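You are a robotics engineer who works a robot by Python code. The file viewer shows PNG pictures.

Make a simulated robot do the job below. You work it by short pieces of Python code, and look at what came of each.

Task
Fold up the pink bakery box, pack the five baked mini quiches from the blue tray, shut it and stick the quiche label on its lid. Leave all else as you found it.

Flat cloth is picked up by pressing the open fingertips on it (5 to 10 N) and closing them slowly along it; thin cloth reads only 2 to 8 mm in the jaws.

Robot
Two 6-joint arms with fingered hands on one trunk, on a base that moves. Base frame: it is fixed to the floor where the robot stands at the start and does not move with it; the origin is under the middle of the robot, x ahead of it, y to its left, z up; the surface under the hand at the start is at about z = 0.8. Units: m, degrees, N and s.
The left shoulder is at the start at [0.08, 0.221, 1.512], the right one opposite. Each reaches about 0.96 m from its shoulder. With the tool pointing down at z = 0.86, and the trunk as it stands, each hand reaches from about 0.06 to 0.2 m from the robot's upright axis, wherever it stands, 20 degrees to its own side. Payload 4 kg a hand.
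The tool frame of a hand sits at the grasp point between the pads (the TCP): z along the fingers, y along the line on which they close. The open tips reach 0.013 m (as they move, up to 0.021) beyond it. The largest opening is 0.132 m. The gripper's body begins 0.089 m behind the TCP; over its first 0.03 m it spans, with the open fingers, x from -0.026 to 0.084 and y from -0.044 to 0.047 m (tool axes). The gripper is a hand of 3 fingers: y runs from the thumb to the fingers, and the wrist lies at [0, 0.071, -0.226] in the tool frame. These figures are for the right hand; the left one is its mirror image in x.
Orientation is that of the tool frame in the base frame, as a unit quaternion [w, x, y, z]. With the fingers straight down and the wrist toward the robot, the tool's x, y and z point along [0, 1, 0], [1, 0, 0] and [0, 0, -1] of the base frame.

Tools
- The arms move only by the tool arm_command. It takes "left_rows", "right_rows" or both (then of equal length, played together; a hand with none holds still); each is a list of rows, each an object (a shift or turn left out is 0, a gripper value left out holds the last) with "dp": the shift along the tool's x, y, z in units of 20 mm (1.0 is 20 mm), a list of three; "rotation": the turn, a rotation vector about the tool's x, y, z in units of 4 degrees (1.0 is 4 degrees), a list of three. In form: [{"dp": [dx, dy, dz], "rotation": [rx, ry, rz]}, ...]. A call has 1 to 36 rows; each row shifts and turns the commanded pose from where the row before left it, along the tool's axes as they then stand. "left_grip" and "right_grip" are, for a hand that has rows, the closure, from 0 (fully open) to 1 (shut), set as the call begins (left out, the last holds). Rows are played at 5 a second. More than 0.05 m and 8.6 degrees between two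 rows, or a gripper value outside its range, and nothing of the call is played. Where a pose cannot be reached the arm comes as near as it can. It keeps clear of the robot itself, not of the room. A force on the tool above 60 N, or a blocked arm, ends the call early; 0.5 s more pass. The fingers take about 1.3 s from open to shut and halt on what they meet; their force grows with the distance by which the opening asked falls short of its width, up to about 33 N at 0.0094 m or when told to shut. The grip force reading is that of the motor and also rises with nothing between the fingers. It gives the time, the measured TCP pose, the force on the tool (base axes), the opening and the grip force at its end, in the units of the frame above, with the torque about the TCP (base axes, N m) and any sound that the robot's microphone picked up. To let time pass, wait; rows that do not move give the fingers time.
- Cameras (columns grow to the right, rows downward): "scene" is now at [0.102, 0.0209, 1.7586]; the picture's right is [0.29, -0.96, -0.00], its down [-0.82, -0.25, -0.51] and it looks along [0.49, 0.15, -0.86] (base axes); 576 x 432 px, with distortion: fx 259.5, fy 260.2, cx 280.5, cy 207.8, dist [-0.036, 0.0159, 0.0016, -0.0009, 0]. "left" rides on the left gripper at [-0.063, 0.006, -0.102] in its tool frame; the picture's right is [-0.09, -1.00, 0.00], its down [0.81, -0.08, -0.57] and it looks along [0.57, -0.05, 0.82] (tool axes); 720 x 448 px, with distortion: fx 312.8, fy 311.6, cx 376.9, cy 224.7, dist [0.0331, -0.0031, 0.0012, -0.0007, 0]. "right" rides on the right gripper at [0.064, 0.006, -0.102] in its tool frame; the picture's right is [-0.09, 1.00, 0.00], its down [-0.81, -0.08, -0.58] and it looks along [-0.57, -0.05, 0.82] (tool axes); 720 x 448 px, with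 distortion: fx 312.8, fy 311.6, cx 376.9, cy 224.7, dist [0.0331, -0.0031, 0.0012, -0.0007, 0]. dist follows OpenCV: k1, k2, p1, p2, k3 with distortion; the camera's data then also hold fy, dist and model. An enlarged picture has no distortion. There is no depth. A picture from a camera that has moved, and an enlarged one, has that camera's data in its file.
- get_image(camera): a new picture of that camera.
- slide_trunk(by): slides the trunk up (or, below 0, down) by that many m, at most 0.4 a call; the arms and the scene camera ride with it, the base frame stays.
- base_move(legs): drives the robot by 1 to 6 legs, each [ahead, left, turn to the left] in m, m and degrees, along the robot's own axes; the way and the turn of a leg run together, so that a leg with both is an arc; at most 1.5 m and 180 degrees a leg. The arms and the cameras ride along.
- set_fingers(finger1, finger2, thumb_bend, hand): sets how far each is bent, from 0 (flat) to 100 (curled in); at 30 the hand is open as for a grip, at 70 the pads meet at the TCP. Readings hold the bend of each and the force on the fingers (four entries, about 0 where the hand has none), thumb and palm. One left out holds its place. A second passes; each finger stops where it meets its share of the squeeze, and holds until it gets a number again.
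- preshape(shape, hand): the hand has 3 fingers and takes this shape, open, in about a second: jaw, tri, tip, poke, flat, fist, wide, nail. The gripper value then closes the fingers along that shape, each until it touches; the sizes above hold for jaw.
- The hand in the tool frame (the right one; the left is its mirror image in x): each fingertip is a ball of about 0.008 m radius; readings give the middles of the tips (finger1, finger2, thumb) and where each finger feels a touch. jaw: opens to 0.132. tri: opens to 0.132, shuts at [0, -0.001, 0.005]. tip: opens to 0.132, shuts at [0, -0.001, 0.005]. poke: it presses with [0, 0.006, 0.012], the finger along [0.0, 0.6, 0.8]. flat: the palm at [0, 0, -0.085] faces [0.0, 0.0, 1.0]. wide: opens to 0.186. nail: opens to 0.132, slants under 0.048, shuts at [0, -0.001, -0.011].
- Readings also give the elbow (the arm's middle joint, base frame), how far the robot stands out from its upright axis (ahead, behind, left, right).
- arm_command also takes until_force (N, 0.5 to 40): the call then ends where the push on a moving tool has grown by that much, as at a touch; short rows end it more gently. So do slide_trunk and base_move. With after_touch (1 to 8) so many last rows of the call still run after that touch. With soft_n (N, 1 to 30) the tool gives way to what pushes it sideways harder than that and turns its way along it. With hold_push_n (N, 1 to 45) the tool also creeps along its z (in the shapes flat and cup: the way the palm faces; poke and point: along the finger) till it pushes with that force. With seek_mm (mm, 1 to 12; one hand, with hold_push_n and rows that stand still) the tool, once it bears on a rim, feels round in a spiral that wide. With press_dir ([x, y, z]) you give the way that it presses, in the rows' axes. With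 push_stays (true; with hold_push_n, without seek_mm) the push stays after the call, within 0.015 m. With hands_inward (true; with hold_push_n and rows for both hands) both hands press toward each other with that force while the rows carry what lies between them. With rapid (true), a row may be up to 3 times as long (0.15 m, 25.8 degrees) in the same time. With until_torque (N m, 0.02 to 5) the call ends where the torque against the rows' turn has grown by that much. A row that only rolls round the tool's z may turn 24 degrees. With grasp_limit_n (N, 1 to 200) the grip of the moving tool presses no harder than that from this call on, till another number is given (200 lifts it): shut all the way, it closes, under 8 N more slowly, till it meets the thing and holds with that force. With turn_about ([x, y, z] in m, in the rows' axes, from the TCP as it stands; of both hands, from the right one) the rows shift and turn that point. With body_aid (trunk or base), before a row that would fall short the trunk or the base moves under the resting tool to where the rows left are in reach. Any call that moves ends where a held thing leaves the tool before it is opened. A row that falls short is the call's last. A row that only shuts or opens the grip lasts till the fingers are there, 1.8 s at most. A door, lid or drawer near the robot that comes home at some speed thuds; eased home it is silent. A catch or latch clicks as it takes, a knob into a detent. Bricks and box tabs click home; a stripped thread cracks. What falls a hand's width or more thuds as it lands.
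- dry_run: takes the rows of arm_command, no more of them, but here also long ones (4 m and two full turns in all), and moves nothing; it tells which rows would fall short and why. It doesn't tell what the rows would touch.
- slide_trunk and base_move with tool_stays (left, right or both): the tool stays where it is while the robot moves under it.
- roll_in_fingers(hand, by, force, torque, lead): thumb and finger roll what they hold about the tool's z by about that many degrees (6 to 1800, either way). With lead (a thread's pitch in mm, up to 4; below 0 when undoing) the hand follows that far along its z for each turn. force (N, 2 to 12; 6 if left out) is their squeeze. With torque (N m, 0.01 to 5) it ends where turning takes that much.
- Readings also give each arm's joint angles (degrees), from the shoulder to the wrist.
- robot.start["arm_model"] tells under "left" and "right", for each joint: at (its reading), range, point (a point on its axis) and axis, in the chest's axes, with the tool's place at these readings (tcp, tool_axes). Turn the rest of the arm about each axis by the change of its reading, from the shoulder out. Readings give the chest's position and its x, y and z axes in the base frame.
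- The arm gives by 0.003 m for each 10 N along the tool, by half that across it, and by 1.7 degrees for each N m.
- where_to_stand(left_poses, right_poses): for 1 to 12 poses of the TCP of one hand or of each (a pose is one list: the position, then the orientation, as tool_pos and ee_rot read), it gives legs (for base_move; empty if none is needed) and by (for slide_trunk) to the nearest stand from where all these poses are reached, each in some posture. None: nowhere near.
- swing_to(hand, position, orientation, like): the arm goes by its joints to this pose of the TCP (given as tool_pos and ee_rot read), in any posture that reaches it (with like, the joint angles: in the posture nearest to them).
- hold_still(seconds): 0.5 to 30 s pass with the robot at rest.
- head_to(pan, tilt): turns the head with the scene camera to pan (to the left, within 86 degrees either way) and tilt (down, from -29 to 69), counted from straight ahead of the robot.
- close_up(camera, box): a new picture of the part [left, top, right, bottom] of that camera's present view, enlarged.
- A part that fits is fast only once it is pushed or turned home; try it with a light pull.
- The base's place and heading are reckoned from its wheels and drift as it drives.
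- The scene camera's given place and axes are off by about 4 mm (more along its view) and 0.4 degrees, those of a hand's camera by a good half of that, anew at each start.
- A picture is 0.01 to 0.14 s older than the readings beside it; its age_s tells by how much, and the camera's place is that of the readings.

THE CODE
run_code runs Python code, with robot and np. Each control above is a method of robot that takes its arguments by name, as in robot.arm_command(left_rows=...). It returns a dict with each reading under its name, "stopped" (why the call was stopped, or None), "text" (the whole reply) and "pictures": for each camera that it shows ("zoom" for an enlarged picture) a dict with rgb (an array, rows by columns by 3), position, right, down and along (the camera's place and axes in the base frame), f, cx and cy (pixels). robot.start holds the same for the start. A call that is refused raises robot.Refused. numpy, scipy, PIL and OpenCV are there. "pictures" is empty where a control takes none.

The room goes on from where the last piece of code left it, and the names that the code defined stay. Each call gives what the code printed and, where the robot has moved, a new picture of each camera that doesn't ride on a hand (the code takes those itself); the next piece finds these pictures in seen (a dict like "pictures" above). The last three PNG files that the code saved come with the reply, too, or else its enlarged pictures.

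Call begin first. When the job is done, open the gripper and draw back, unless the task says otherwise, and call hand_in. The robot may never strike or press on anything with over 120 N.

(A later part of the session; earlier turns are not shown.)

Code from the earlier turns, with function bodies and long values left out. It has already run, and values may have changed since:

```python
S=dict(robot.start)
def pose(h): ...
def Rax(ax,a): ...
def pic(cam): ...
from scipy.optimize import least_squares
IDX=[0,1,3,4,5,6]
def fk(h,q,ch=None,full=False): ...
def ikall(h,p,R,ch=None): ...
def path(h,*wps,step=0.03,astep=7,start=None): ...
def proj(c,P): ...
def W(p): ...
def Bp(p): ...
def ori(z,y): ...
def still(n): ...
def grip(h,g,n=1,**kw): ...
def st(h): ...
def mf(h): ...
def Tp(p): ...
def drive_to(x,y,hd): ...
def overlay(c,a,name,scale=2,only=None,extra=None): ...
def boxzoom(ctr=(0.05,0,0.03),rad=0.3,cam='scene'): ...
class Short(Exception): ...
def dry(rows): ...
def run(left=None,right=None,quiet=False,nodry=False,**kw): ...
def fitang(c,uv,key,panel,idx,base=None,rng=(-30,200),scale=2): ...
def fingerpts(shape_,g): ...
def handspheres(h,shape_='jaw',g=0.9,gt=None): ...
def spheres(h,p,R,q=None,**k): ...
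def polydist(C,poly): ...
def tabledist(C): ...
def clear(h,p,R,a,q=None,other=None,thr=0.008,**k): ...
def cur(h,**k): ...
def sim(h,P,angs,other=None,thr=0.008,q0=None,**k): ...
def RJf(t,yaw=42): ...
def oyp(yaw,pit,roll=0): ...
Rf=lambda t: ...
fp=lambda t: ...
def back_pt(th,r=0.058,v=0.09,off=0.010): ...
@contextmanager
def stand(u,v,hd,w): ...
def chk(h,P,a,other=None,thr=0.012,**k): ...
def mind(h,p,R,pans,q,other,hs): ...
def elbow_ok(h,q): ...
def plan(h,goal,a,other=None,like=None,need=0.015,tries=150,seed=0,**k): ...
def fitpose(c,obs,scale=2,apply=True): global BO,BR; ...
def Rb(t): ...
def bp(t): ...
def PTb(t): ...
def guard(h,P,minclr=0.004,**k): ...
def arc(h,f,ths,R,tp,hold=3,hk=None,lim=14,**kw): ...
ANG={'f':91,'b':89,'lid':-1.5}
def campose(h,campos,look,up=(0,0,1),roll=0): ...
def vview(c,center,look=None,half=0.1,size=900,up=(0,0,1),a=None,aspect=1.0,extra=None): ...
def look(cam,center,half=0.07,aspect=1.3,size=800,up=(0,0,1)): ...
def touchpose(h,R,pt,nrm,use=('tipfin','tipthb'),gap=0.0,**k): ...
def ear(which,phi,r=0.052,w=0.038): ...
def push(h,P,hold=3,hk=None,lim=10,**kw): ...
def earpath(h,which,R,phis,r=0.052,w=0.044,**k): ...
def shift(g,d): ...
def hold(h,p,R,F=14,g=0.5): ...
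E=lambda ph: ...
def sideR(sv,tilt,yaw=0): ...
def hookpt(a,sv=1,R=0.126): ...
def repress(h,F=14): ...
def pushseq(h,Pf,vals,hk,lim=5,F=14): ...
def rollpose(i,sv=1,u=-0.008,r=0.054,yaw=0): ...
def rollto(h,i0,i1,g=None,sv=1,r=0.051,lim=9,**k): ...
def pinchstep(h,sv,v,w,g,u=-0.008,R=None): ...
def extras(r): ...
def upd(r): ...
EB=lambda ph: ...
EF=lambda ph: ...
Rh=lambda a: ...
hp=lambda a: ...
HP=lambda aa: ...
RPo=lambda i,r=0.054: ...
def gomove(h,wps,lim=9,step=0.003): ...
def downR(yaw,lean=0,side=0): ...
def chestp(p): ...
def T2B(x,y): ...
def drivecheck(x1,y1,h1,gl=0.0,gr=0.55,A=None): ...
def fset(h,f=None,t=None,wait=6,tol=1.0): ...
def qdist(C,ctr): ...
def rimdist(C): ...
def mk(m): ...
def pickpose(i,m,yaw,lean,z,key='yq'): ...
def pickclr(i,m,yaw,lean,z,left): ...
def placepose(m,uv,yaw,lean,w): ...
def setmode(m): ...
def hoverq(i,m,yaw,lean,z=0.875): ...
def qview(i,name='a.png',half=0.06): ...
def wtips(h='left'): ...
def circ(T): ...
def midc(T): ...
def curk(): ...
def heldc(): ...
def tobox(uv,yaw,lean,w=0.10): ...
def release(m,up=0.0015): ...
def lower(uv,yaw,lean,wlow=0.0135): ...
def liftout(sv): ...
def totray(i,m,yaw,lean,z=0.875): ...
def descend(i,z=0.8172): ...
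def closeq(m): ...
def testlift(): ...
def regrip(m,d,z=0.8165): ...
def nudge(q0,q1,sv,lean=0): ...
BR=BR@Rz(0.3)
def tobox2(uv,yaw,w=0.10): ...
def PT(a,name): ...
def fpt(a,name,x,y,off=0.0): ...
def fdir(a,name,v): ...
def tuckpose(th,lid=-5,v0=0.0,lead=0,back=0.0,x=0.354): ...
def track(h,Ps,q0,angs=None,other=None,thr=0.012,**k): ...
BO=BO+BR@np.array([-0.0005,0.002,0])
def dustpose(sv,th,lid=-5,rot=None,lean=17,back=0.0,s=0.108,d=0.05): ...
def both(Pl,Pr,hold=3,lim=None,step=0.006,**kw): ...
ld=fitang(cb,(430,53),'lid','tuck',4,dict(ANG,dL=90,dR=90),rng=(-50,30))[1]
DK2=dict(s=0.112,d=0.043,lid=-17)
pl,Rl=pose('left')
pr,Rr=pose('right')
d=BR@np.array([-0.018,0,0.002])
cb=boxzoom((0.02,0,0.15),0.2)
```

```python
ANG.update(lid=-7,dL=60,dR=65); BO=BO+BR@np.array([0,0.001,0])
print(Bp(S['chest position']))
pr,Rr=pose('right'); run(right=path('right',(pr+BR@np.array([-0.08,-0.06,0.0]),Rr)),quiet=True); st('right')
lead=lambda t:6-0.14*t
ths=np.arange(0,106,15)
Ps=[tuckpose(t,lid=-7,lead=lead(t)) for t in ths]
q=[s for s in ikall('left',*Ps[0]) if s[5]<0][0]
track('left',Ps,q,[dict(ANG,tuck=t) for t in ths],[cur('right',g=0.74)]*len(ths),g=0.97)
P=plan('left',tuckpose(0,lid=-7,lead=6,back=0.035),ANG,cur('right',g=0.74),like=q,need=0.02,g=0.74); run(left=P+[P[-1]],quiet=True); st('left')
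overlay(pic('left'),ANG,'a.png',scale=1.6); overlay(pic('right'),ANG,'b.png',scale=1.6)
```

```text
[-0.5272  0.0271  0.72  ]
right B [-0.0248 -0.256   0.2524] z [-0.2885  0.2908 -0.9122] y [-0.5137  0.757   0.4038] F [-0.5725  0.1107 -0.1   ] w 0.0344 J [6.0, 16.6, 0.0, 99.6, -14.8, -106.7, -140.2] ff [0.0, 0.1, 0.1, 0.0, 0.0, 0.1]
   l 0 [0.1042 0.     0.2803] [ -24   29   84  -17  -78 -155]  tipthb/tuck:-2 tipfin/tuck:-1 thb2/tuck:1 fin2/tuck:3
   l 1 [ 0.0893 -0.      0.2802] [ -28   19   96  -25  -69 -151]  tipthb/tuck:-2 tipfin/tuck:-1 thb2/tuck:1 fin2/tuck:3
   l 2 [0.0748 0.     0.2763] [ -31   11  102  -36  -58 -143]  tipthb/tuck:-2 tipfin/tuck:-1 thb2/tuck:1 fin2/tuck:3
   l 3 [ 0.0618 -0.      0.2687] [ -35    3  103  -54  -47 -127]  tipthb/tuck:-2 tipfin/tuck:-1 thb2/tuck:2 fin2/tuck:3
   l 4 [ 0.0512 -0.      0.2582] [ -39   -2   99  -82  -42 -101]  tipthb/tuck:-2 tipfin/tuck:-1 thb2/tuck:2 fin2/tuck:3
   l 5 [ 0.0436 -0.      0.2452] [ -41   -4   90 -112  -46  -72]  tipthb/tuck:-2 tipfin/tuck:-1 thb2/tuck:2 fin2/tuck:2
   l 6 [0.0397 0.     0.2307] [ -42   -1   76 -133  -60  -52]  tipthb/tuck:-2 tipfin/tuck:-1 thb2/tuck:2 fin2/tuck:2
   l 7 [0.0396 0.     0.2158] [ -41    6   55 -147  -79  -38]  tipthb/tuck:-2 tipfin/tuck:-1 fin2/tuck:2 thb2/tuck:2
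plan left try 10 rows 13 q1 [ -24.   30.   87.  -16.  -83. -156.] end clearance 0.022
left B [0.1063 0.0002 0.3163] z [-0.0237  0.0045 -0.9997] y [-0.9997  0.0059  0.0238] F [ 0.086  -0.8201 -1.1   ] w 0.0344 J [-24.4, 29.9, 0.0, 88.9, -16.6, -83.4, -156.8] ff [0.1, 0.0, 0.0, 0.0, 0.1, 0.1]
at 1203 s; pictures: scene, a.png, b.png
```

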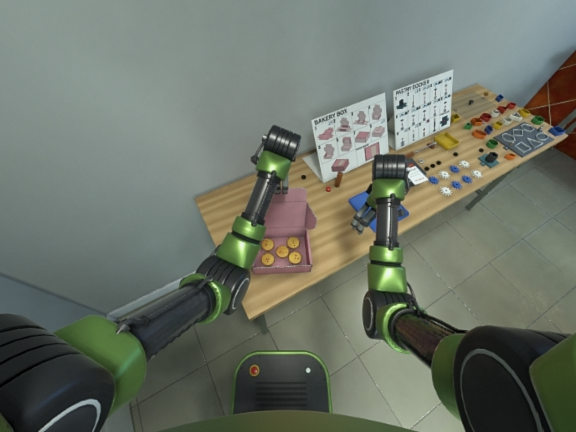

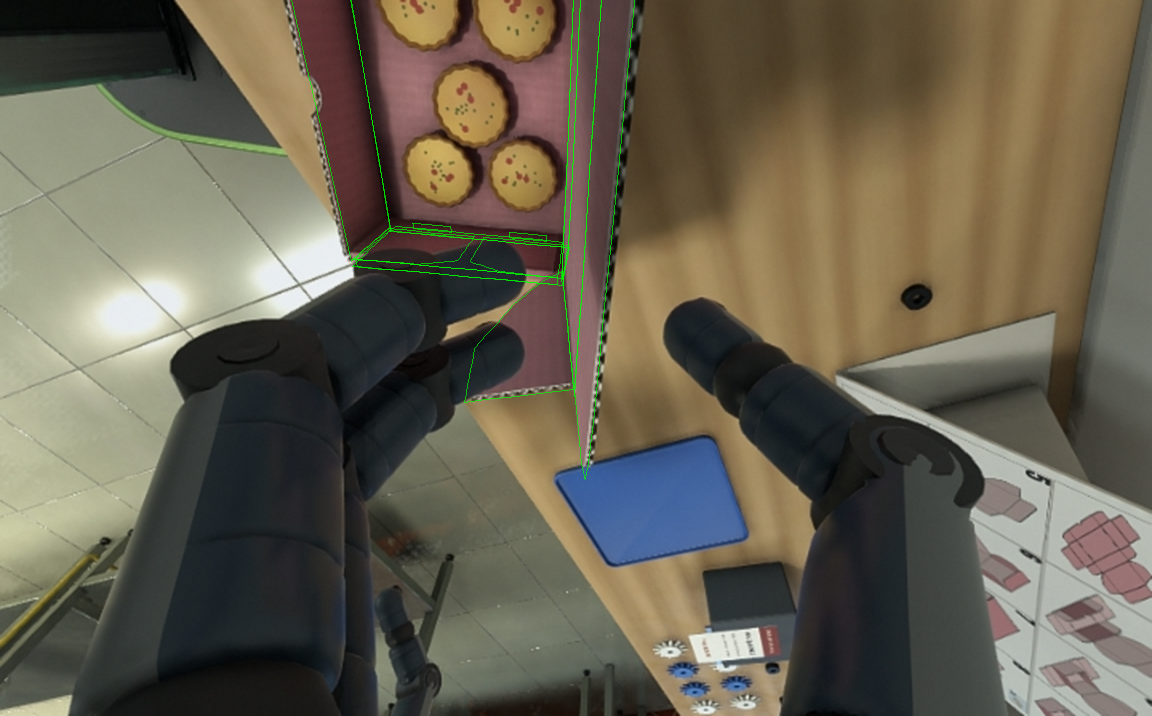

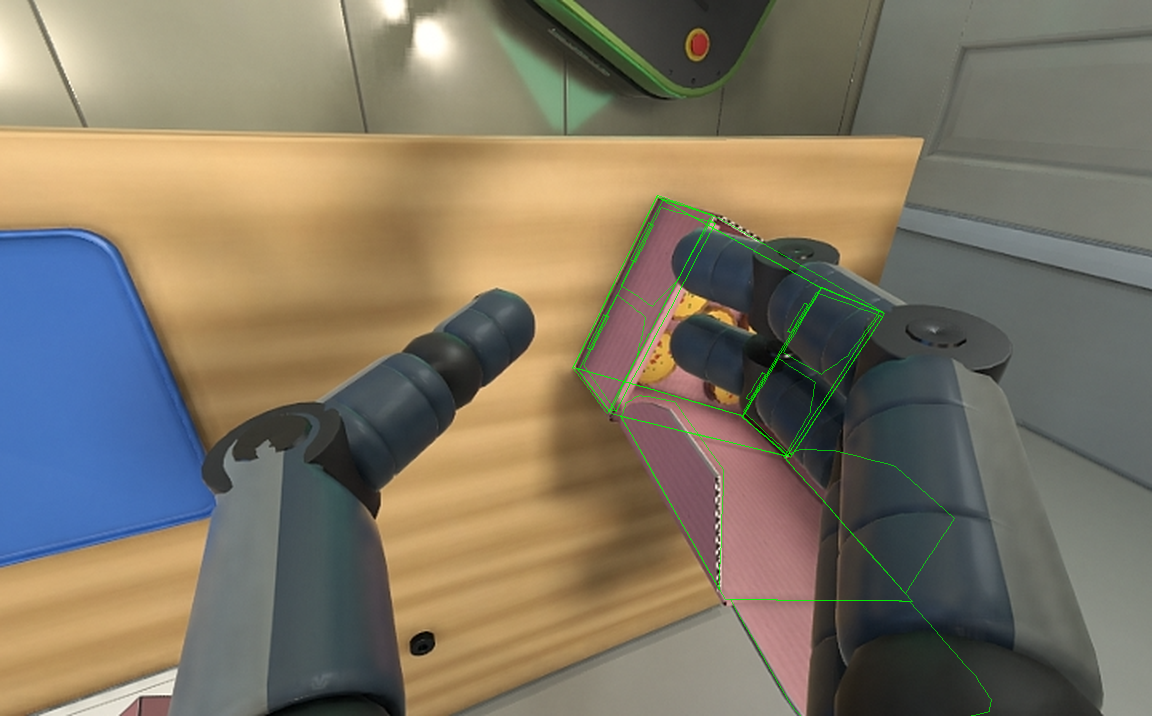

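```python
gR=(W([0.03,-0.23,0.27]),ori([0,0.75,-0.66],[-1,0.15,0.17]))
print([np.round(s[IDX]).astype(int).tolist() for s in ikall('right',*gR)])
try:
    P=plan('right',gR,ANG,cur('left',g=0.74),need=0.03,g=0.3); run(right=P,quiet=True); grip('right',0.0,1); st('right')
except Short as e: print(e)
def one(h,wps,hold=3,lim=None,step=0.005,**kw):
    P=path(h,*wps,step=step,astep=3)
    if lim: kw['until_force']=lim
    r=run(**{h:P+[P[-1]]*hold},quiet=True,**kw)
    if r['stopped']: print(r['stopped'])
    for x in('left','right'): print(' ',x,Bp(pose(x)[0]),'F',np.round(mf(x) if (x==h and not r['stopped'] and hold>1) else BR.T@np.array(S[x+'_wrist_force']),1),'w',S[x+'_width'],'ff',S[x+'_finger forces'])
    if r['stopped']: raise Short(r['stopped'])
    return r
one('left',[tuckpose(0,lid=-7,lead=6)],lim=4)
r=grip('left',1.0,8,grasp_limit_n=18); st('left')
one('left',[tuckpose(t,lid=-7,lead=lead(t)) for t in(5,10,15,20,25)],lim=20)
overlay(pic('right'),dict(ANG,tuck=25),'a.png',scale=1.6)
one('left',[tuckpose(t,lid=-7,lead=lead(t)) for t in(30,35,40,45)],lim=15)
overlay(pic('right'),dict(ANG,tuck=45),'b.png',scale=1.6)
```

```text
[[22, 14, 93, 45, -80, -171], [22, 14, 93, -135, 80, 9]]
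plan right try 0 rows 9 q1 [  22.   14.   93.   45.  -80. -171.] end clearance 0.123
right B [ 0.0282 -0.2274  0.2709] z [-0.0003  0.7502 -0.6612] y [-0.9756  0.1451  0.1651] F [-0.3416 -0.2309 -0.8   ] w 0.1316 J [21.9, 13.0, 0.0, 94.9, 45.0, -80.3, -170.6] ff [0.0, 0.0, 0.0, 0.1, 0.0, 0.1]
  left [ 0.103  -0.0015  0.2811] F [-0.3  0.   0. ] w 0.0344 ff [0.0, 0.1, 0.1, 0.1, 0.0, 0.0]
  right [ 0.0282 -0.2274  0.2709] F [ 0.2 -0.2  0.5] w 0.1316 ff [0.1, 0.0, 0.0, 0.0, 0.1, 0.1]
left B [ 0.1029 -0.0014  0.2806] z [-0.0256 -0.0017 -0.9997] y [-0.9997 -0.0012  0.0256] F [ 0.641  -0.2986 -1.    ] w 0.0 J [-24.4, 27.6, 0.0, 86.4, -16.7, -78.9, -154.8] ff [8.6, 9.1, 0.0, 0.0, 17.6, 0.0]
  left [0.078  0.003  0.2811] F [-0.5 -1.8  3.9] w 0.0 ff [10.5, 9.1, 0.0, 0.0, 19.7, 0.0]
  right [ 0.0278 -0.2276  0.271 ] F [-0.3 -0.3  0.3] w 0.1316 ff [0.0, 0.1, 0.1, 0.0, 0.1, 0.0]
  left [ 0.0623 -0.0005  0.2724] F [-1.1  4.8 13. ] w 0.0005 ff [8.1, 8.7, 0.1, 0.0, 21.3, 0.1]
  right [ 0.0268 -0.2285  0.2697] F [ 1.2 -0.3  0.4] w 0.1316 ff [0.1, 0.1, 0.0, 0.0, 0.0, 0.1]
at 1219 s; pictures: scene, a.png, b.png
```

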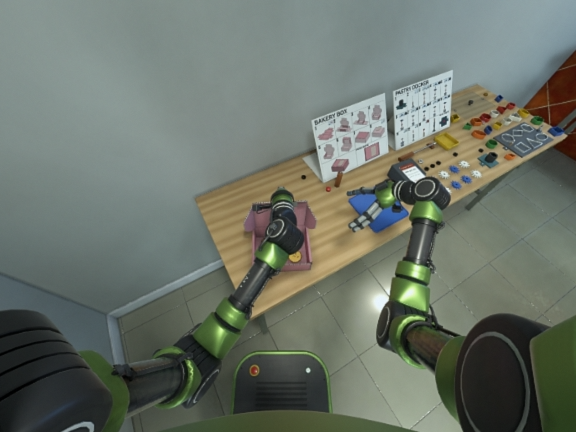

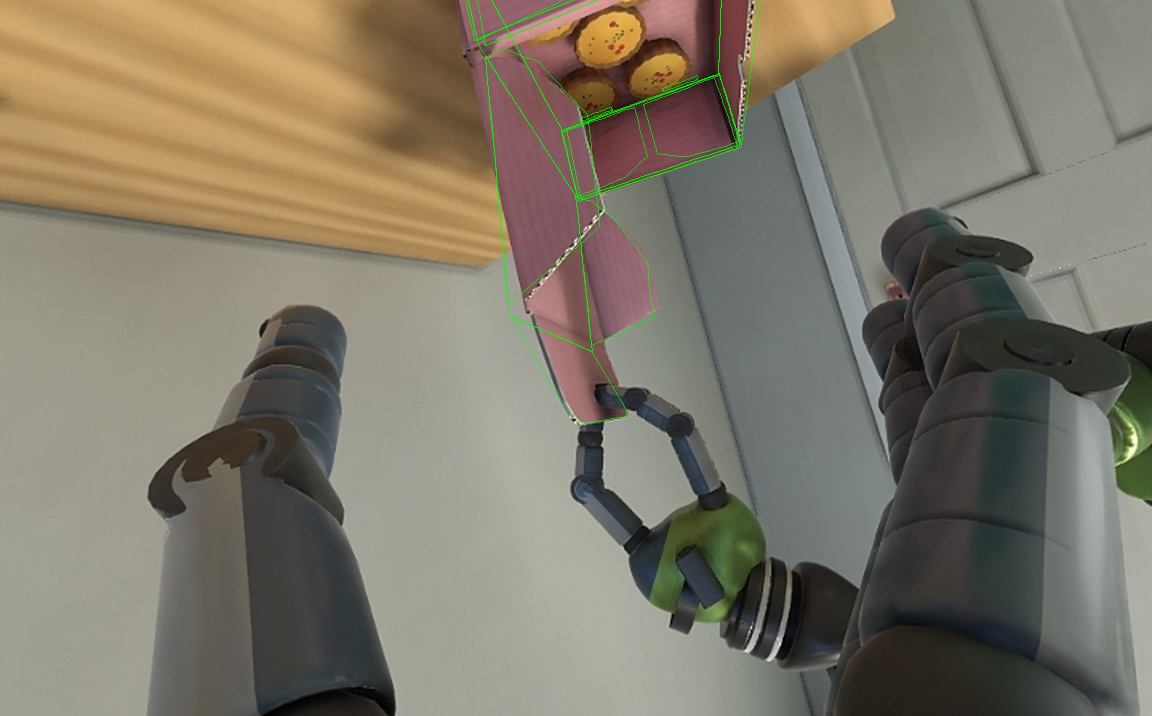

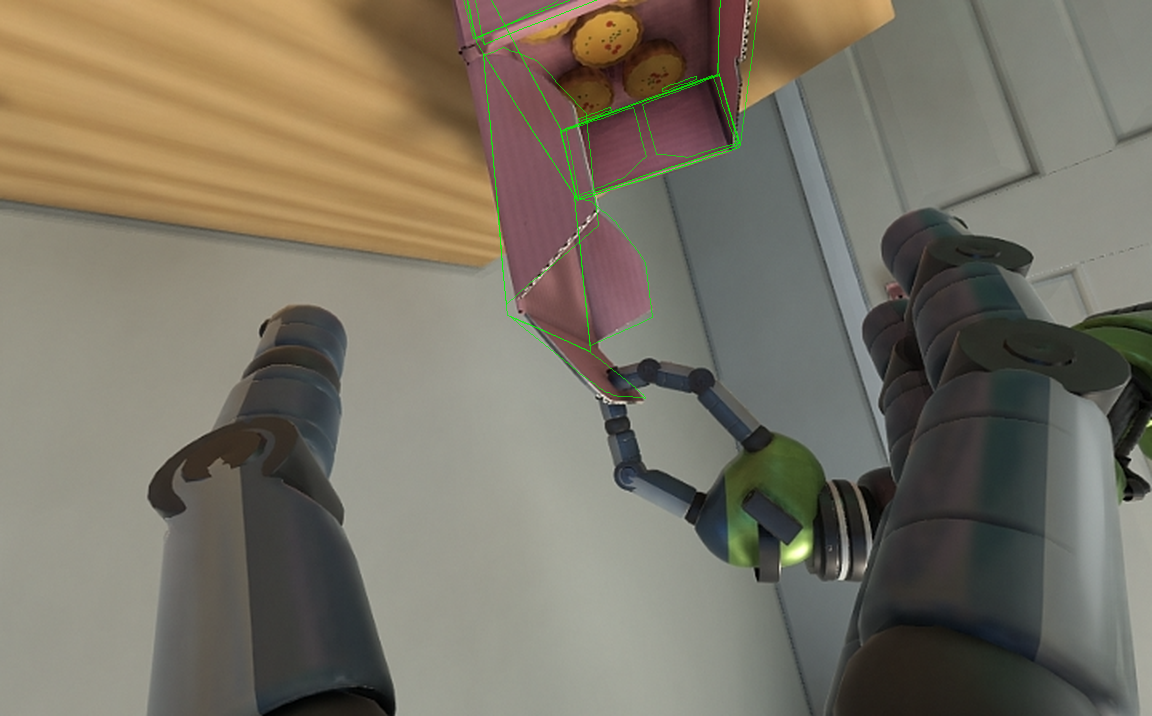

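```python
one('left',[tuckpose(t,lid=-7,lead=lead(t),v0=0.001) for t in(50,55,60,65,70,75)],lim=14)
overlay(pic('right'),dict(ANG,tuck=75),'a.png',scale=1.6)
one('left',[tuckpose(t,lid=-7,lead=lead(t),v0=0.001) for t in(80,85,90,95,100)],lim=12)
overlay(pic('right'),dict(ANG,tuck=100),'b.png',scale=1.6)
```

```text
left [ 0.0433 -0.0006  0.2425] F [-1.   0.5  4.4] w 0.0 ff [7.8, 8.0, 0.0, 0.0, 20.1, 0.1]
  right [ 0.0281 -0.228   0.2701] F [-0.1 -0.1 -0.5] w 0.1316 ff [0.0, 0.0, 0.0, 0.1, 0.0, 0.1]
  left [ 0.0407 -0.0003  0.2186] F [-0.6 -0.8  3.9] w 0.0 ff [8.0, 8.0, 0.1, 0.0, 20.0, 0.0]
  right [ 0.0282 -0.2282  0.27  ] F [0.5 0.4 0.6] w 0.1316 ff [0.0, 0.0, 0.0, 0.0, 0.1, 0.0]
at 1225 s; pictures: scene, a.png, b.png
```

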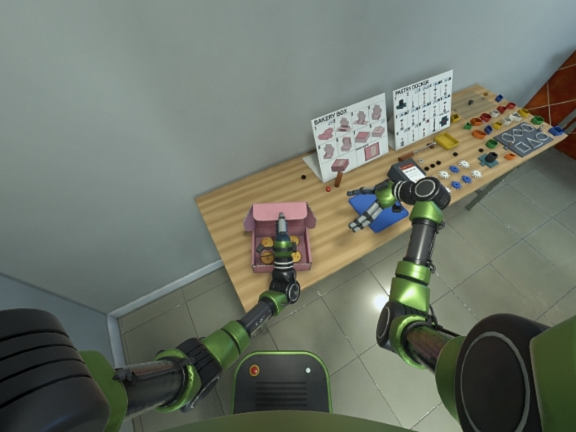

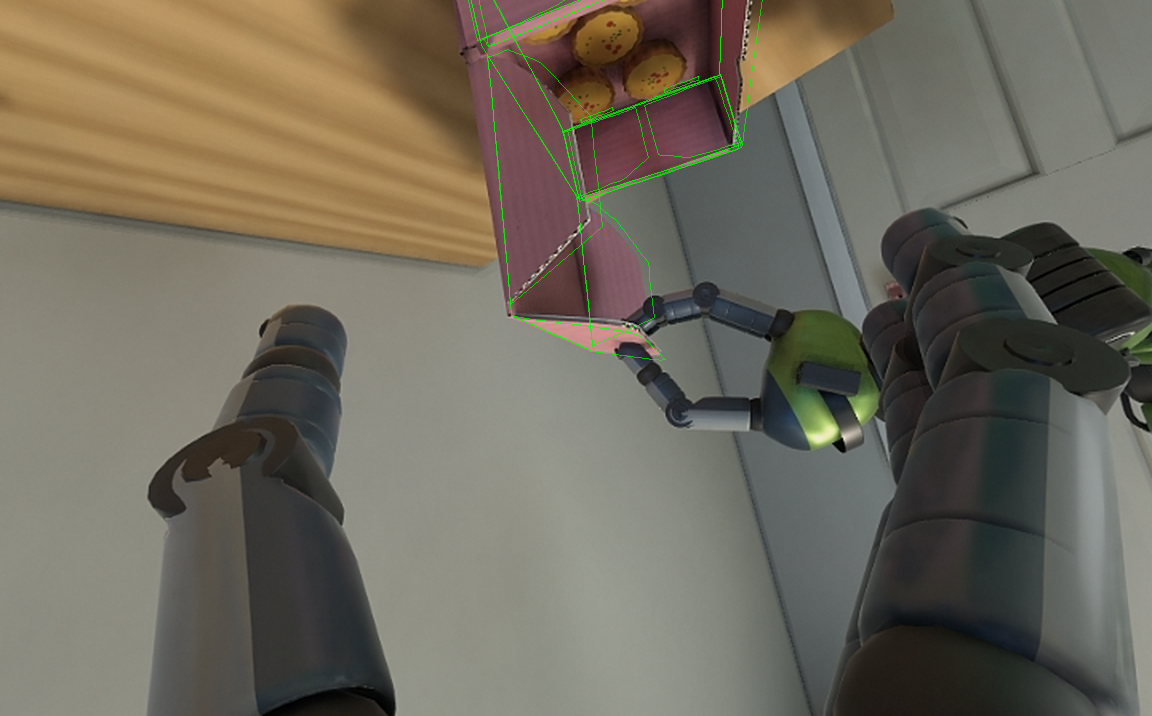

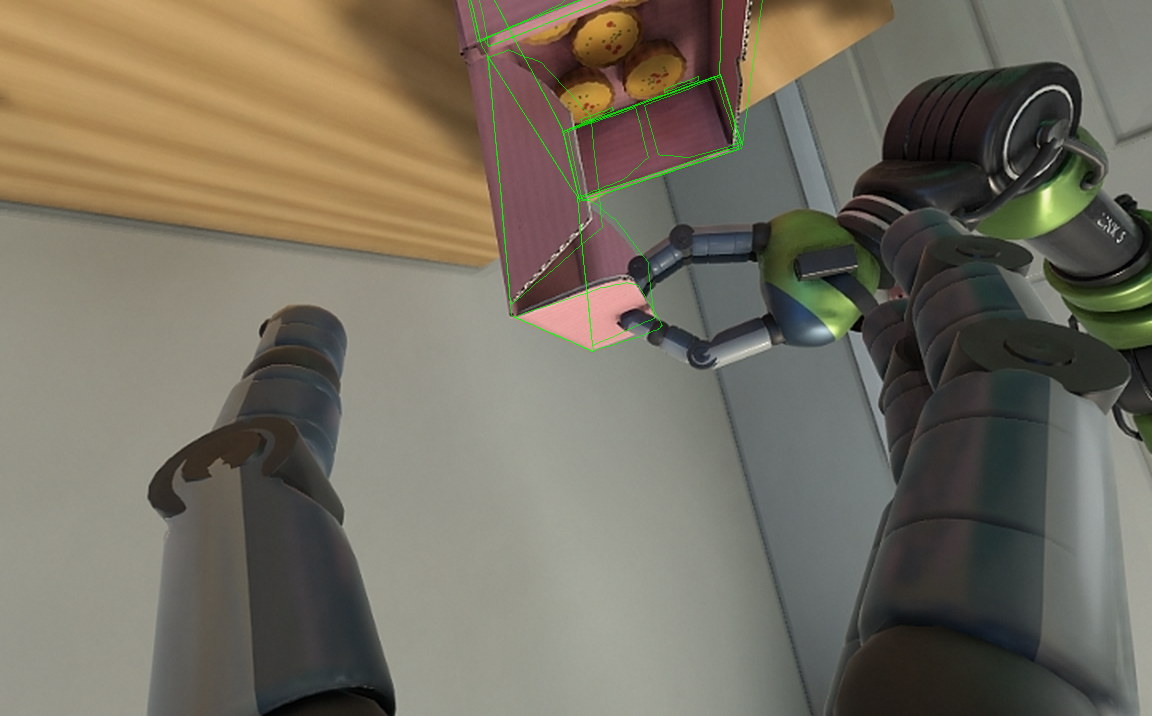

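```python
one('left',[tuckpose(t,lid=-7,lead=lead(t)*0.5,v0=0.001) for t in(94,88,82,76,72)],lim=10)
r=grip('left',0.85,3); r=grip('left',0.68,3)
one('left',[tuckpose(72,lid=-7,lead=-2,back=0.06)],lim=5,step=0.008)
c=pic('right'); overlay(c,dict(ANG,tuck=72),'b.png',scale=1.6)
```

```text
left [0.044  0.0043 0.2467] F [-0.1 -0.3 -0.3] w 0.0 ff [9.1, 8.4, 0.0, 0.1, 17.6, 0.1]
  right [ 0.0285 -0.2281  0.2699] F [-0.4 -0.  -0.2] w 0.1316 ff [0.0, 0.0, 0.1, 0.0, 0.0, 0.0]
  left [-0.0115  0.0025  0.2778] F [-0.2  0.2 -0.2] w 0.0419 ff [0.0, 0.1, 0.1, 0.0, 0.0, 0.0]
  right [ 0.0285 -0.228   0.2698] F [-0.1  0.3 -0.5] w 0.1316 ff [0.1, 0.0, 0.0, 0.1, 0.0, 0.1]
at 1234 s; pictures: scene, b.png
```

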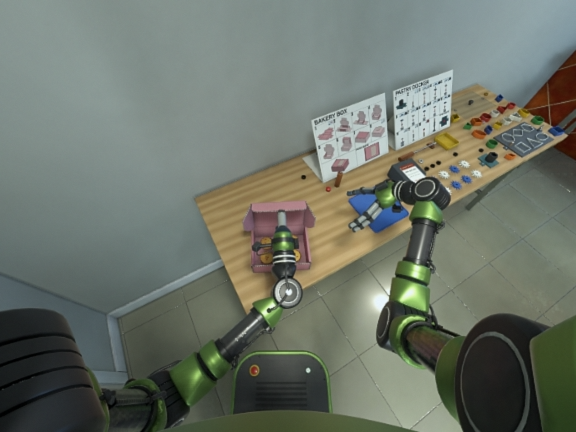

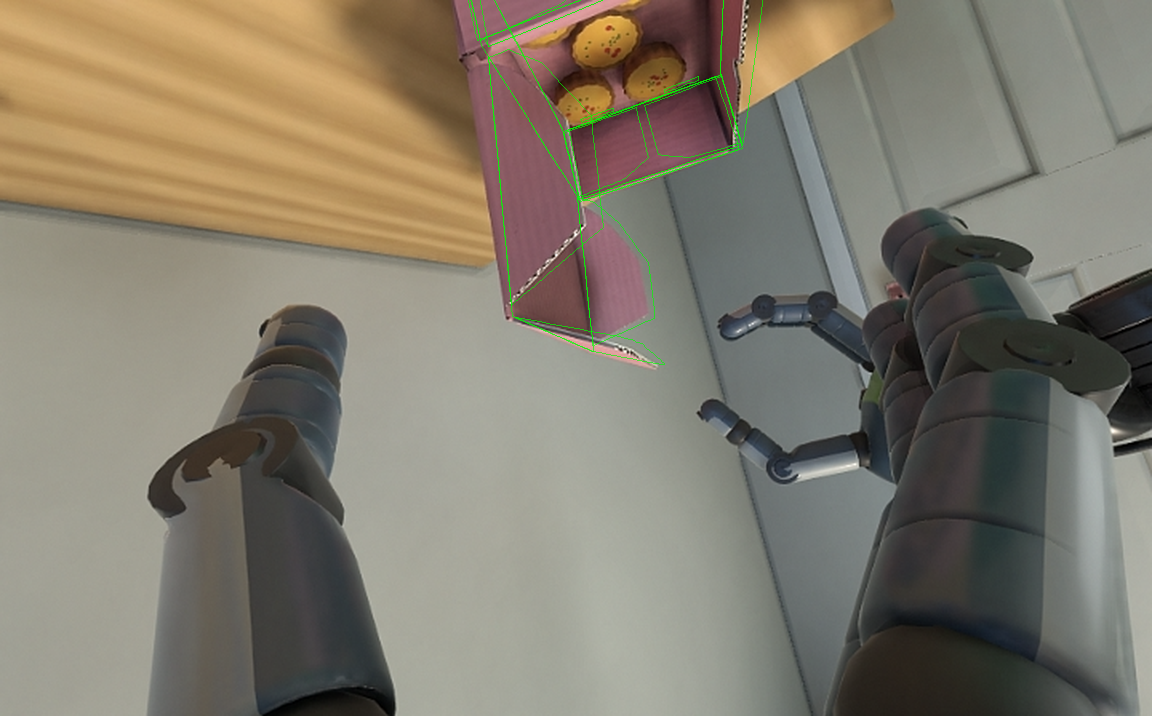

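```python
ANG.update(tuck=70,b=88,lid=-6)
def lidpt(al,s,v,d):
    a=dict(ANG,lid=al); return fpt(a,'lid',0.151+s,v,d)
def corner(sv,al,th,out=0.0,s=0.11,dc=0.035,beta=35,spin=0.0,g=0.70):
    "fingers on the flap's outer face, thumb behind the lid; al = lid crease angle"
    a=dict(ANG,lid=al); M=PT(a,'lid')[:3,:3]; up,left,nn=M[:,0],M[:,1],M[:,2]; o=sv*left; b=np.radians(beta)
    y=o*np.sin(b)+nn*np.cos(b); z=-o*np.cos(b)+nn*np.sin(b)
    R=BR@Rax(left,spin)@np.array([np.cross(y,z),y,z]).T
    t=np.radians(th); rr=0.00925
    vv=0.097+dc*np.cos(t)+rr*np.sin(t); dd=dc*np.sin(t)-rr*np.cos(t)
    Ft=fingerpts('jaw',g)[0][3]
    return (W(lidpt(al,s,sv*vv,dd)+o*out)-R@np.array([0,Ft[0],Ft[1]]),R)
seq=[(-6,60,0.03),(-6,60,0),(-6,75,0),(-6,93,0),(10,93,0),(25,93,0),(40,93,0),(50,93,0),(60,93,0)]
Ps=[corner(1,*x) for x in seq]; angs=[dict(ANG,lid=a,dL=t,dR=t) for a,t,_ in seq]
for q in ikall('left',*Ps[0]): print(q); track('left',Ps,q,angs,g=0.7,thr=0.008)
Ps=[corner(-1,*x) for x in seq]
for q in ikall('right',*Ps[0]): print(q); track('right',Ps,q,angs,g=0.7,thr=0.008)
```

```text
at 1234 s; pictures: none, as the robot has not moved
```

```python
p,R=corner(1,-6,60,0.03); print(Bp(p),BR.T@R, 'wrist',Bp(p+R@np.array([0,0.071,-0.226])))
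pp,RR,pts,axs=fk('left',S['left_joint angles'],None,True); print('flange axis in tool',RR.T@axs[-1],'wrist',RR.T@(pts[4]-pp))
for u,w in((-0.53,0.72),(-0.53,0.6),(-0.45,0.6),(-0.45,0.68),(-0.42,0.55)):
    with stand(u,0,0,w):
        print(u,w)
        for beta,spin in((35,0),(20,0),(35,-25),(35,25)):
            print('   ',beta,spin,[[np.round(s[IDX]).astype(int).tolist() for s in ikall('left',*corner(1,al,th,beta=beta,spin=spin))] for al,th in((-6,60),(60,93))])
```

```text
[0.0935 0.141  0.1841] [[ 0.1392 -0.8112 -0.568 ]
 [-0.      0.5736 -0.8192]
 [ 0.9903  0.114   0.0798]] wrist [0.1643 0.3668 0.1741]
flange axis in tool [-0.      0.6428 -0.7661] wrist [-0.0001  0.0708 -0.2256]
-0.53 0.72
    35 0 [[], []]
    20 0 [[], []]
    35 -25 [[], [[13, 18, 48, 89, -103, 73], [13, 18, 48, -91, 103, -107]]]
    35 25 [[], []]
-0.53 0.6
    35 0 [[], [[12, 17, 68, 93, -99, 117], [12, 17, 68, -87, 99, -63]]]
    20 0 [[[13, 40, 29, 90, -83, 167], [13, 40, 29, -90, 83, -13]], [[15, 15, 62, 106, -97, 112], [15, 15, 62, -74, 97, -68]]]
    35 -25 [[], [[13, 10, 79, 95, -102, 98], [13, 10, 79, -85, 102, -82]]]
    35 25 [[], [[11, 24, 51, 91, -97, 133], [11, 24, 51, -89, 97, -47]]]
-0.45 0.6
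    35 0 [[[12, 32, 41, 87, -97, 172], [12, 32, 41, -93, 97, -8]], [[14, 4, 85, 94, -101, 122], [14, 4, 85, -86, 101, -58]]]
    20 0 [[[16, 20, 63, -92, 85, 1]], [[18, 2, 79, 106, -99, 117], [18, 2, 79, -74, 99, -63]]]
    35 -25 [[[12, 28, 55, 91, -98, 157], [12, 28, 55, -89, 98, -23]], [[16, -2, 94, 96, -105, 100], [16, -2, 94, -84, 105, -80]]]
    35 25 [[[13, 34, 31, -96, 96, 8]], [[13, 9, 73, 92, -99, 140], [13, 9, 73, -88, 99, -40]]]
-0.45 0.68
    35 0 [[], [[14, 7, 67, 91, -102, 107], [14, 7, 67, -89, 102, -73]]]
    20 0 [[[16, 28, 36, 89, -85, 161], [16, 28, 36, -91, 85, -19]], [[18, 7, 57, 103, -103, 101], [18, 7, 57, -77, 103, -79]]]
    35 -25 [[[12, 40, 19, 87, -97, 133], [12, 40, 19, -93, 97, -47], [12, 47, 5, -93, 97, -55]], [[16, 0, 78, 92, -106, 86], [16, 0, 78, -88, 106, -94]]]
    35 25 [[], [[13, 16, 50, 89, -99, 123], [13, 16, 50, -91, 99, -57]]]
-0.42 0.55
    35 0 [[[13, 23, 65, -91, 98, 6]], [[15, -1, 99, 96, -102, 131], [15, -1, 99, -84, 102, -49]]]
    20 0 [[[17, 14, 80, 87, -87, -168], [17, 14, 80, -93, 87, 12]], [[19, -4, 94, 107, -98, 126], [19, -4, 94, -73, 98, -54]]]
    35 -25 [[[13, 22, 74, 92, -98, 169], [13, 22, 74, -88, 98, -11]], [[17, -7, 107, 98, -105, 109], [17, -7, 107, -82, 105, -71]]]
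    35 25 [[[13, 22, 61, 86, -99, -155], [13, 22, 61, -94, 99, 25]], [[14, 4, 89, 93, -100, 150], [14, 4, 89, -87, 100, -30]]]
at 1234 s; pictures: none, as the robot has not moved
```

```python
CK=dict(beta=28,spin=-15)
Ps=[corner(1,*x,**CK) for x in seq]
def backstop(h,w=0.058,v=0.0,gap=0.0,yaw=None,lean=0):
    sv=1 if h=='left' else -1
    R=downR(-150*sv if yaw is None else yaw,lean)
    return touchpose(h,R,[0.0785,v,w],[1,0,0],gap=gap,g=0.97)
def tuckpush(al,th,d=0.035,pitch=35,gap=0.0,v=0.0,yaw=0):
    a=dict(ANG,lid=al,tuck=th); R=oyp(yaw,pitch,0)
    return touchpose('right',R,fpt(a,'tuck',0.3+d,v),fdir(a,'tuck',[0,0,-1]),gap=gap,g=0.97,use=('tipthb',))
with stand(-0.48,0,0,0.56):
    for q in ikall('left',*Ps[0]): print(q); track('left',Ps,q,angs,g=0.7,thr=0.008)
    for yaw in(-90,-120,-150,-180,90):
        print('backstop',yaw,[np.round(s[IDX]).astype(int).tolist() for s in ikall('left',*backstop('left',yaw=yaw))],clear('left',*backstop('left',yaw=yaw),dict(ANG,lid=58,dL=88,dR=88),g=0.97))
    for pitch in(10,25,40):
        print('push',pitch,[np.round(s[IDX]).astype(int).tolist() for s in ikall('right',*tuckpush(58,100,pitch=pitch))],clear('right',*tuckpush(58,100,pitch=pitch),dict(ANG,lid=58,tuck=100,dL=88,dR=88),g=0.97))
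```

```text
[ 16.0765  31.1426   0.      54.2078  91.1125 -94.2692 168.8129]
   l 0 [0.0948 0.144  0.1906] [ 16  31  54  91 -94 169]  
   l 1 [0.0948 0.114  0.1906] [ 13  29  57  91 -91 170]  tipfin/dL:-1 fin2/dL:2
   l 2 [0.0891 0.1065 0.1914] [ 12  28  60  91 -91 171]  tipfin/dL:-1 fin2/dL:4 tipthb/lid:6 tipthb/dL:7
   l 3 [0.0851 0.0959 0.1919] [ 11  27  62  91 -90 172]  tipfin/dL:0 tipthb/lid:2 fin2/dL:5 thb2/lid:6
   l 4 [0.0527 0.0959 0.1889] [ 12  20  73  95 -91 161]  tipfin/dL:0 tipthb/lid:2 fin2/dL:5 thb2/lid:6
   l 5 [0.0241 0.0959 0.1781] [ 13  15  81  98 -93 149]  tipfin/dL:0 tipthb/lid:2 fin2/dL:5 thb2/lid:6
   l 6 [-0.0007  0.0959  0.1602] [ 14   9  86 100 -96 135]  tipfin/dL:0 tipthb/lid:2 fin2/dL:5 thb2/lid:6
   l 7 [-0.0143  0.0959  0.145 ] [ 15   6  88 102 -98 124]  tipfin/dL:0 tipthb/lid:2 fin2/dL:5 thb2/lid:6
   l 8 [-0.025   0.0959  0.1276] [  15    4   89  102 -101  113]  tipfin/dL:0 tipthb/lid:2 fin2/dL:5 thb2/lid:6
[ 16.0878  31.166    0.      54.1848 -88.889   94.2761 -11.1943]
   l 0 [0.0948 0.144  0.1906] [ 16  31  54 -89  94 -11]  
   l 1 [0.0948 0.114  0.1906] [ 13  30  57 -89  91 -10]  tipfin/dL:-1 fin2/dL:2
   l 2 [0.0891 0.1065 0.1914] [ 12  28  60 -89  91  -9]  tipfin/dL:-1 fin2/dL:4 tipthb/lid:6 tipthb/dL:7
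   l 3 [0.0851 0.0959 0.1919] [ 11  27  62 -89  90  -8]  tipfin/dL:0 tipthb/lid:2 fin2/dL:5 thb2/lid:6
   l 4 [0.0527 0.0959 0.1889] [ 12  20  73 -85  91 -19]  tipfin/dL:0 tipthb/lid:2 fin2/dL:5 thb2/lid:6
   l 5 [0.0241 0.0959 0.1781] [ 13  15  81 -82  93 -31]  tipfin/dL:0 tipthb/lid:2 fin2/dL:5 thb2/lid:6
   l 6 [-0.0007  0.0959  0.1602] [ 14   9  86 -80  96 -45]  tipfin/dL:0 tipthb/lid:2 fin2/dL:5 thb2/lid:6
   l 7 [-0.0143  0.0959  0.145 ] [ 15   6  88 -78  98 -56]  tipfin/dL:0 tipthb/lid:2 fin2/dL:5 thb2/lid:6
   l 8 [-0.025   0.0959  0.1276] [ 15   4  89 -78 101 -67]  tipfin/dL:0 tipthb/lid:2 fin2/dL:5 thb2/lid:6
backstop -90 [] fin1/lid:-1 fin1/b:-1 fin2/b:-1 tipfin/b:-0 fin2/lid:1
backstop -120 [[-31, 27, 76, -41, -101, -98], [-31, 27, 76, 139, 101, 82]] fin2/b:-8 fin1/lid:-8 fin1/b:-7 fin2/lid:-4 tipfin/b:-0
backstop -150 [[-30, 21, 85, -34, -85, -124], [-30, 21, 85, 146, 85, 56]] fin1/lid:-8 fin2/b:-7 fin1/b:-6 fin2/lid:-2 tipfin/b:-0
backstop -180 [[-27, 17, 91, -18, -73, -153], [-27, 17, 91, 162, 73, 27]] fin1/lid:-10 fin2/b:-8 fin2/lid:-1 tipfin/b:-0 fin1/b:2
backstop 90 [[-17, 24, 81, 38, -91, 113], [-17, 24, 81, -142, 91, -67]] fin1/lid:-1 fin1/b:-1 fin2/b:-1 tipfin/b:-0 fin2/lid:1
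push 10 [[-60, -19, 124, -34, -84, 58], [-60, -19, 124, 146, 84, -122]] tipthb/tuck:0 tipfin/tuck:3 thb2/tuck:4 fin2/tuck:7
push 25 [[-54, -14, 128, -20, -99, 48], [-54, -14, 128, 160, 99, -132]] tipfin/tuck:-1 tipthb/tuck:0 fin2/tuck:2 thb2/tuck:5
push 40 [] tipfin/tuck:-5 fin2/tuck:-3 tipthb/tuck:0 fin2/lid:3 thb2/tuck:6
at 1234 s; pictures: none, as the robot has not moved
```

```python
CK=dict(beta=28,spin=-26)
r=upd(robot.arm_command(left_rows=still(1),right_rows=still(1),left_grip=0.7,right_grip=0.7,grasp_limit_n=25))
with stand(-0.48,0,0,0.56):
    qs=[s for s in ikall('left',*corner(1,-6,60,0.10,**CK)) if s[5]<0]; print(qs)
    track('left',[corner(1,*x,**CK) for x in seq],qs[0],angs,g=0.7,thr=0.008)
qpre=qs[0].copy(); qpre[1]-=12; qpre[3]+=18; qpre[0]+=5
for h in('left','right'): print(h,Bp(fk(h,qpre)[0]))
P=plan('right',qpre,ANG,cur('left',g=0.7),need=0.04,g=0.7); run(right=P,quiet=True); st('right')
P=plan('left',qpre,ANG,cur('right',g=0.7),need=0.04,g=0.7); run(left=P,quiet=True); st('left')
```

```text
[array([  22.7574,   35.3734,    0.    ,   49.1866,   92.6572, -101.6044,  157.781 ])]
   l 0 [0.0937 0.144  0.1953] [ 16  30  58  94 -95 161]  
   l 1 [0.0937 0.114  0.1953] [ 13  29  61  94 -92 162]  tipfin/dL:-2 fin2/dL:1
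   l 2 [0.088  0.1065 0.1961] [ 13  27  63  94 -91 163]  tipfin/dL:-1 tipthb/lid:2 fin2/dL:3 tipthb/dL:4 thb2/lid:7 thb2/dL:7
   l 3 [0.0841 0.0959 0.1967] [ 12  26  65  94 -90 164]  tipthb/lid:-2 tipfin/dL:-0 thb2/lid:3 fin2/dL:5
   l 4 [0.0503 0.0959 0.1932] [ 12  19  77  97 -92 153]  tipthb/lid:-2 tipfin/dL:-0 thb2/lid:3 fin2/dL:5
   l 5 [0.0207 0.0959 0.1816] [ 13  13  85 100 -94 140]  tipthb/lid:-2 tipfin/dL:-0 thb2/lid:3 fin2/dL:5
   l 6 [-0.0049  0.0959  0.1627] [ 14   8  90 102 -98 126]  tipthb/lid:-2 tipfin/dL:-0 thb2/lid:3 fin2/dL:5
   l 7 [-0.0188  0.0959  0.1467] [  15    5   91  103 -100  115]  tipthb/lid:-2 tipfin/dL:-0 thb2/lid:3 fin2/dL:5
   l 8 [-0.0298  0.0959  0.1286] [  16    2   92  103 -104  103]  tipthb/lid:-2 tipfin/dL:-0 thb2/lid:3 fin2/dL:5
left [0.0014 0.2331 0.3318]
right [-0.019  -0.2298  0.3311]
plan right try 0 rows 48 q1 [  28.   23.   67.   93. -102.  158.] end clearance 0.153
right B [-0.0162 -0.2302  0.3307] z [-0.3118  0.9248 -0.2179] y [-0.8676 -0.3706 -0.3315] F [-0.2142  0.8798  0.5   ] w 0.0388 J [27.9, 23.1, 0.0, 67.9, 92.8, -101.6, 158.2] ff [0.0, 0.0, 0.1, 0.0, 0.1, 0.0]
Traceback (most recent call last):
  File "code192", line 10, in <module>
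    P=plan('left',qpre,ANG,cur('right',g=0.7),need=0.04,g=0.7); run(left=P,quiet=True); st('left')
  File "code55", line 53, in plan
    raise Short(f'no path d0={d0} d1={d1}')
Short: no path d0=0.052745590863118016 d1=0.14998246683273872
at 1247 s; pictures: scene
```

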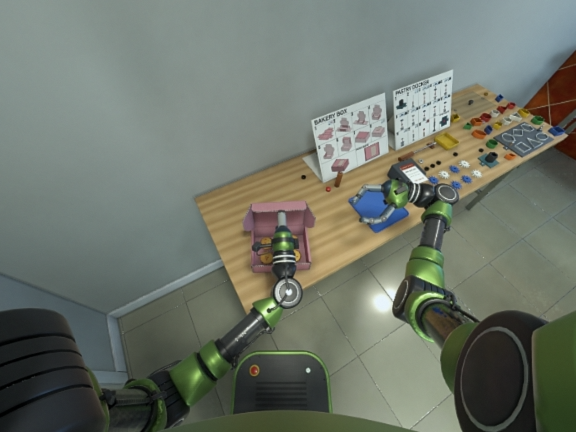

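```python
st('left')
p,R=pose('left'); run(left=path('left',(p+BR@np.array([-0.03,0.0,0.02]),R),(p+BR@np.array([-0.03,0.1,0.04]),R)),quiet=True); st('left')
P=plan('left',[20,0,0,105,-30,-60,-90],ANG,cur('right',g=0.7),need=0.04,g=0.7); run(left=P,quiet=True); st('left')
P=plan('left',qpre,ANG,cur('right',g=0.7),need=0.04,g=0.7); run(left=P,quiet=True); st('left')
```

```text
left B [-0.0115  0.0023  0.2778] z [ 0.8844  0.0025 -0.4667] y [-0.4667 -0.0043 -0.8844] F [0.2819 0.1027 0.9   ] w 0.0391 J [-48.2, -10.7, 0.0, 103.0, -103.9, -51.4, -82.8] ff [0.1, 0.1, 0.0, 0.0, 0.0, 0.0]
left B [-0.0399  0.1013  0.3157] z [ 0.8836  0.0005 -0.4683] y [-0.4683 -0.0042 -0.8836] F [ 1.0088 -1.016  -0.4   ] w 0.0391 J [-37.5, -24.9, 0.0, 120.5, -102.3, -40.2, -84.0] ff [0.0, 0.1, 0.0, 0.0, 0.0, 0.0]
plan left try 0 rows 14 q1 [ 20.   0. 105. -30. -60. -90.] end clearance 0.19
left B [0.0683 0.4193 0.2208] z [ 0.6379 -0.04   -0.7691] y [-0.0468 -0.9988  0.0132] F [ 0.5558 -0.6489 -0.2   ] w 0.0392 J [20.0, 0.1, 0.0, 104.6, -29.8, -59.7, -90.3] ff [0.0, 0.1, 0.1, 0.1, 0.0, 0.0]
plan left try 0 rows 45 q1 [  28.   23.   67.   93. -102.  158.] end clearance 0.151
left B [0.0085 0.2346 0.3324] z [-0.3875 -0.8956 -0.2186] y [-0.8332  0.4417 -0.3327] F [ 0.1282 -0.0597  0.1   ] w 0.0392 J [27.8, 23.2, 0.0, 68.1, 92.9, -101.5, 158.3] ff [0.1, 0.0, 0.0, 0.0, 0.1, 0.1]
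at 1262 s; pictures: scene
```

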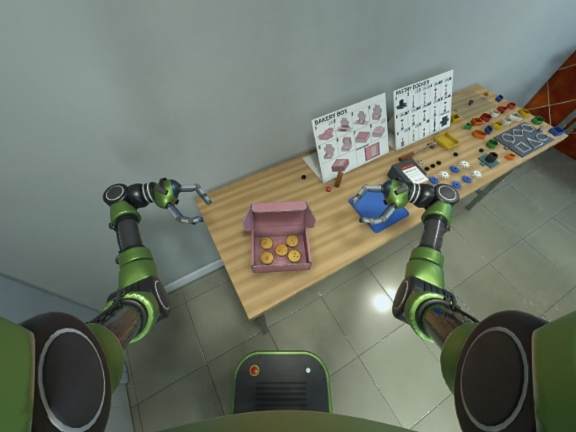

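```python
hB=np.degrees(np.arctan2(BR[1,0],BR[0,0])); tgt=W([-0.478,0.004,0])
d=drivecheck(tgt[0],tgt[1],hB,gl=0.7,gr=0.7)
if d>0.04: drive_to(tgt[0],tgt[1],hB)
r=upd(robot.slide_trunk(by=float(1.36-S['chest position'][2]))); print(Bp(S['chest position'])); st('left'); st('right')
r=upd(robot.head_to(pan=0,tilt=52))
cb=boxzoom((0.02,0,0.12),0.19); overlay(cb,ANG,'c.png',scale=2)
```

```text
[[0.159 0.165 0.169 0.171 0.171 0.167 0.163 0.16  0.156 0.152 0.148 0.144 0.141 0.137 0.133 0.129]
 [0.151 0.145 0.139 0.133 0.133 0.133 0.134 0.135 0.136 0.137 0.139 0.14  0.141 0.143 0.145 0.147]]
[[0, 0, 2.277329779302111], [0.0576280441328539, -0.023698541154075808, 0]] None [0.1374, 0.7625, -20.2]
[-0.4716  0.0027  0.5602]
left B [0.0559 0.2337 0.1732] z [-0.3502 -0.9099 -0.2223] y [-0.8494  0.4086 -0.334 ] F [ 0.3416  0.2309 -0.5   ] w 0.0392 J [27.9, 23.3, 0.0, 68.1, 92.9, -101.5, 158.3] ff [0.0, 0.1, 0.0, 0.1, 0.0, 0.0]
right B [ 0.0515 -0.231   0.1714] z [-0.3458  0.9119 -0.2212] y [-0.8532 -0.4037 -0.3303] F [ 0.0685 -0.1879  0.3   ] w 0.0389 J [28.0, 22.9, 0.0, 68.4, 92.8, -101.7, 158.4] ff [0.0, 0.0, 0.1, 0.1, 0.0, 0.1]
at 1268 s; pictures: scene, c.png
```

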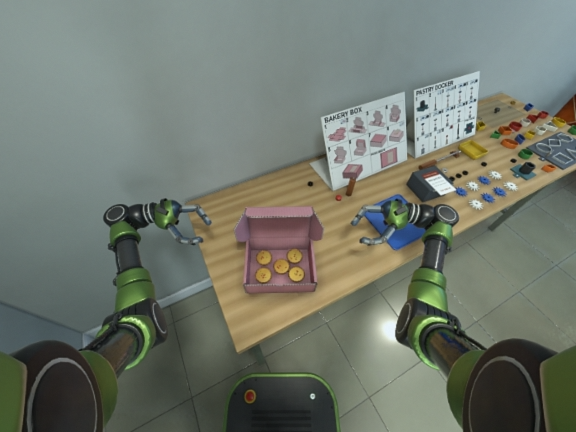

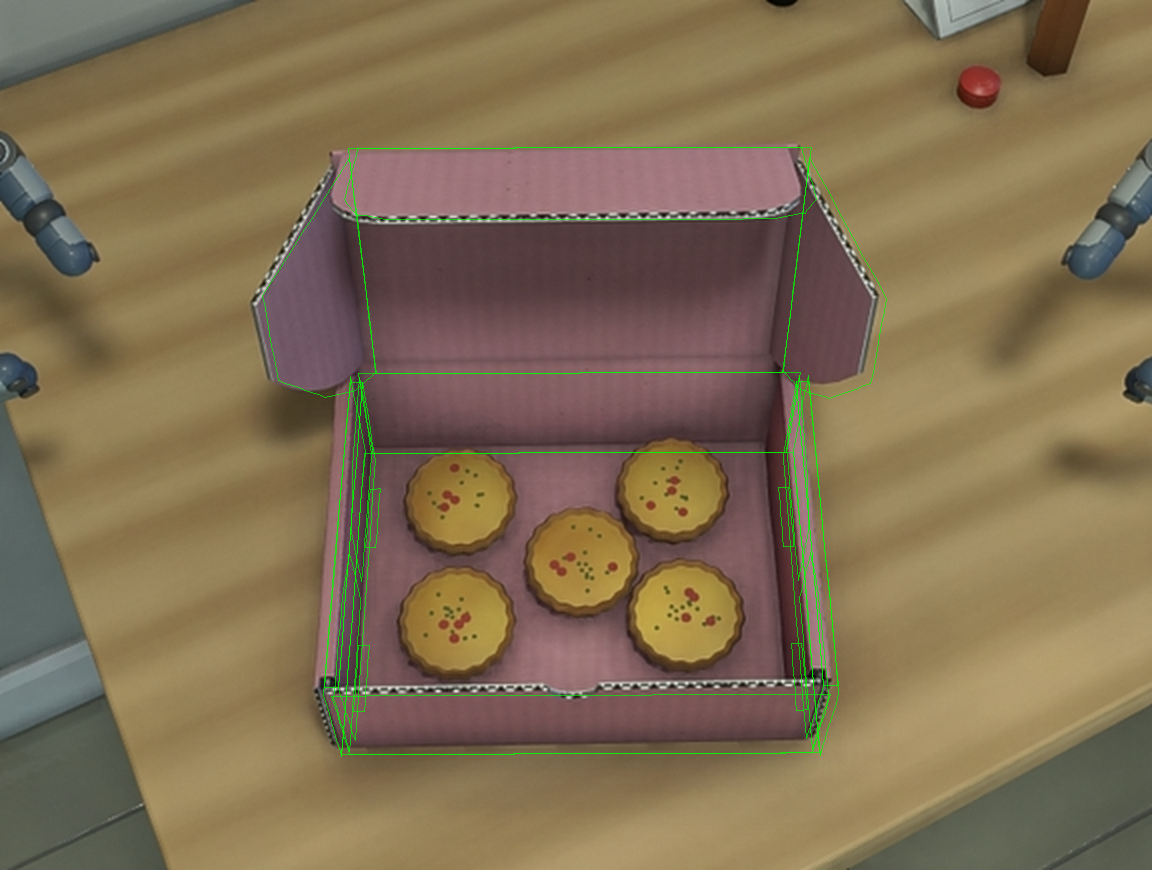

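```python
fitpose(cb,[((316,690),(-0.078,0.1095,0.074)),((830,681),(-0.078,-0.1095,0.074)),((334,745),(-0.078,0.109,0.0)),((813,738),(-0.078,-0.109,0.0)),((368,448),(0.0757,0.1013,0.0025)),((768,443),(0.0757,-0.1013,0.0025))],scale=2)
def fitmany(c,obs,keys,scale=2):
    "obs: ((px,py),panel,(x,y))"
    def res(x):
        a=dict(ANG,**dict(zip(keys,x)))
        return np.concatenate([(proj(c,W(fpt(a,n,*xy)))+0.5)*scale-np.array(uv) for uv,n,xy in obs])
    s=least_squares(res,[ANG.get(k,0) for k in keys],diff_step=1e-3); print(dict(zip(keys,np.round(s.x,1))),np.round(s.fun,1)); return dict(zip(keys,s.x))
f=fitmany(cb,[((333,153),'lid',(0.3,0.097)),((800,146),'lid',(0.3,-0.097)),((255,302),'dL',(0.271,0.162)),((877,294),'dR',(0.271,-0.162)),((568,217),'tuck',(0.368,0)),((570,358),'b',(0.151,0))],['b','lid','dL','dR','tuck'])
ANG.update(f); overlay(cb,ANG,'c.png',scale=2)
CK=dict(beta=28,spin=-26,g=0.66)
r=upd(robot.arm_command(left_rows=still(1),right_rows=still(1),left_grip=0.66,right_grip=0.66,grasp_limit_n=25))
al0=ANG['lid']
both([corner(1,al0,60,0.03,**CK)],[corner(-1,al0,62,0.03,**CK)],step=0.012,lim=6)
overlay(pic('left'),ANG,'a.png',scale=1.6); overlay(pic('right'),ANG,'b.png',scale=1.6)
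```

```text
shift [0.0054 0.0044 0.7604] resid [-0.5 -2.6  0.3 -2.   1.1  4.  -1.8  3.   1.5 -0.7 -0.6 -1.7]
{'b': np.float64(85.7), 'lid': np.float64(-0.2), 'dL': np.float64(61.3), 'dR': np.float64(62.9), 'tuck': np.float64(65.5)} [ 1.3 -1.9 -2.2 -1.1 -0.4  1.   0.8  1.8  0.1 -0.  -2.   0.2]
  left [0.0905 0.1425 0.196 ] F [0.  0.1 0.2] w 0.0445 ff [0.0, 0.0, 0.1, 0.0, 0.0, 0.0]
  right [ 0.0893 -0.1425  0.1959] F [-0.1  0.1 -0.2] w 0.0448 ff [0.0, 0.0, 0.1, 0.0, 0.0, 0.1]
at 1274 s; pictures: scene, c.png, a.png, b.png
```

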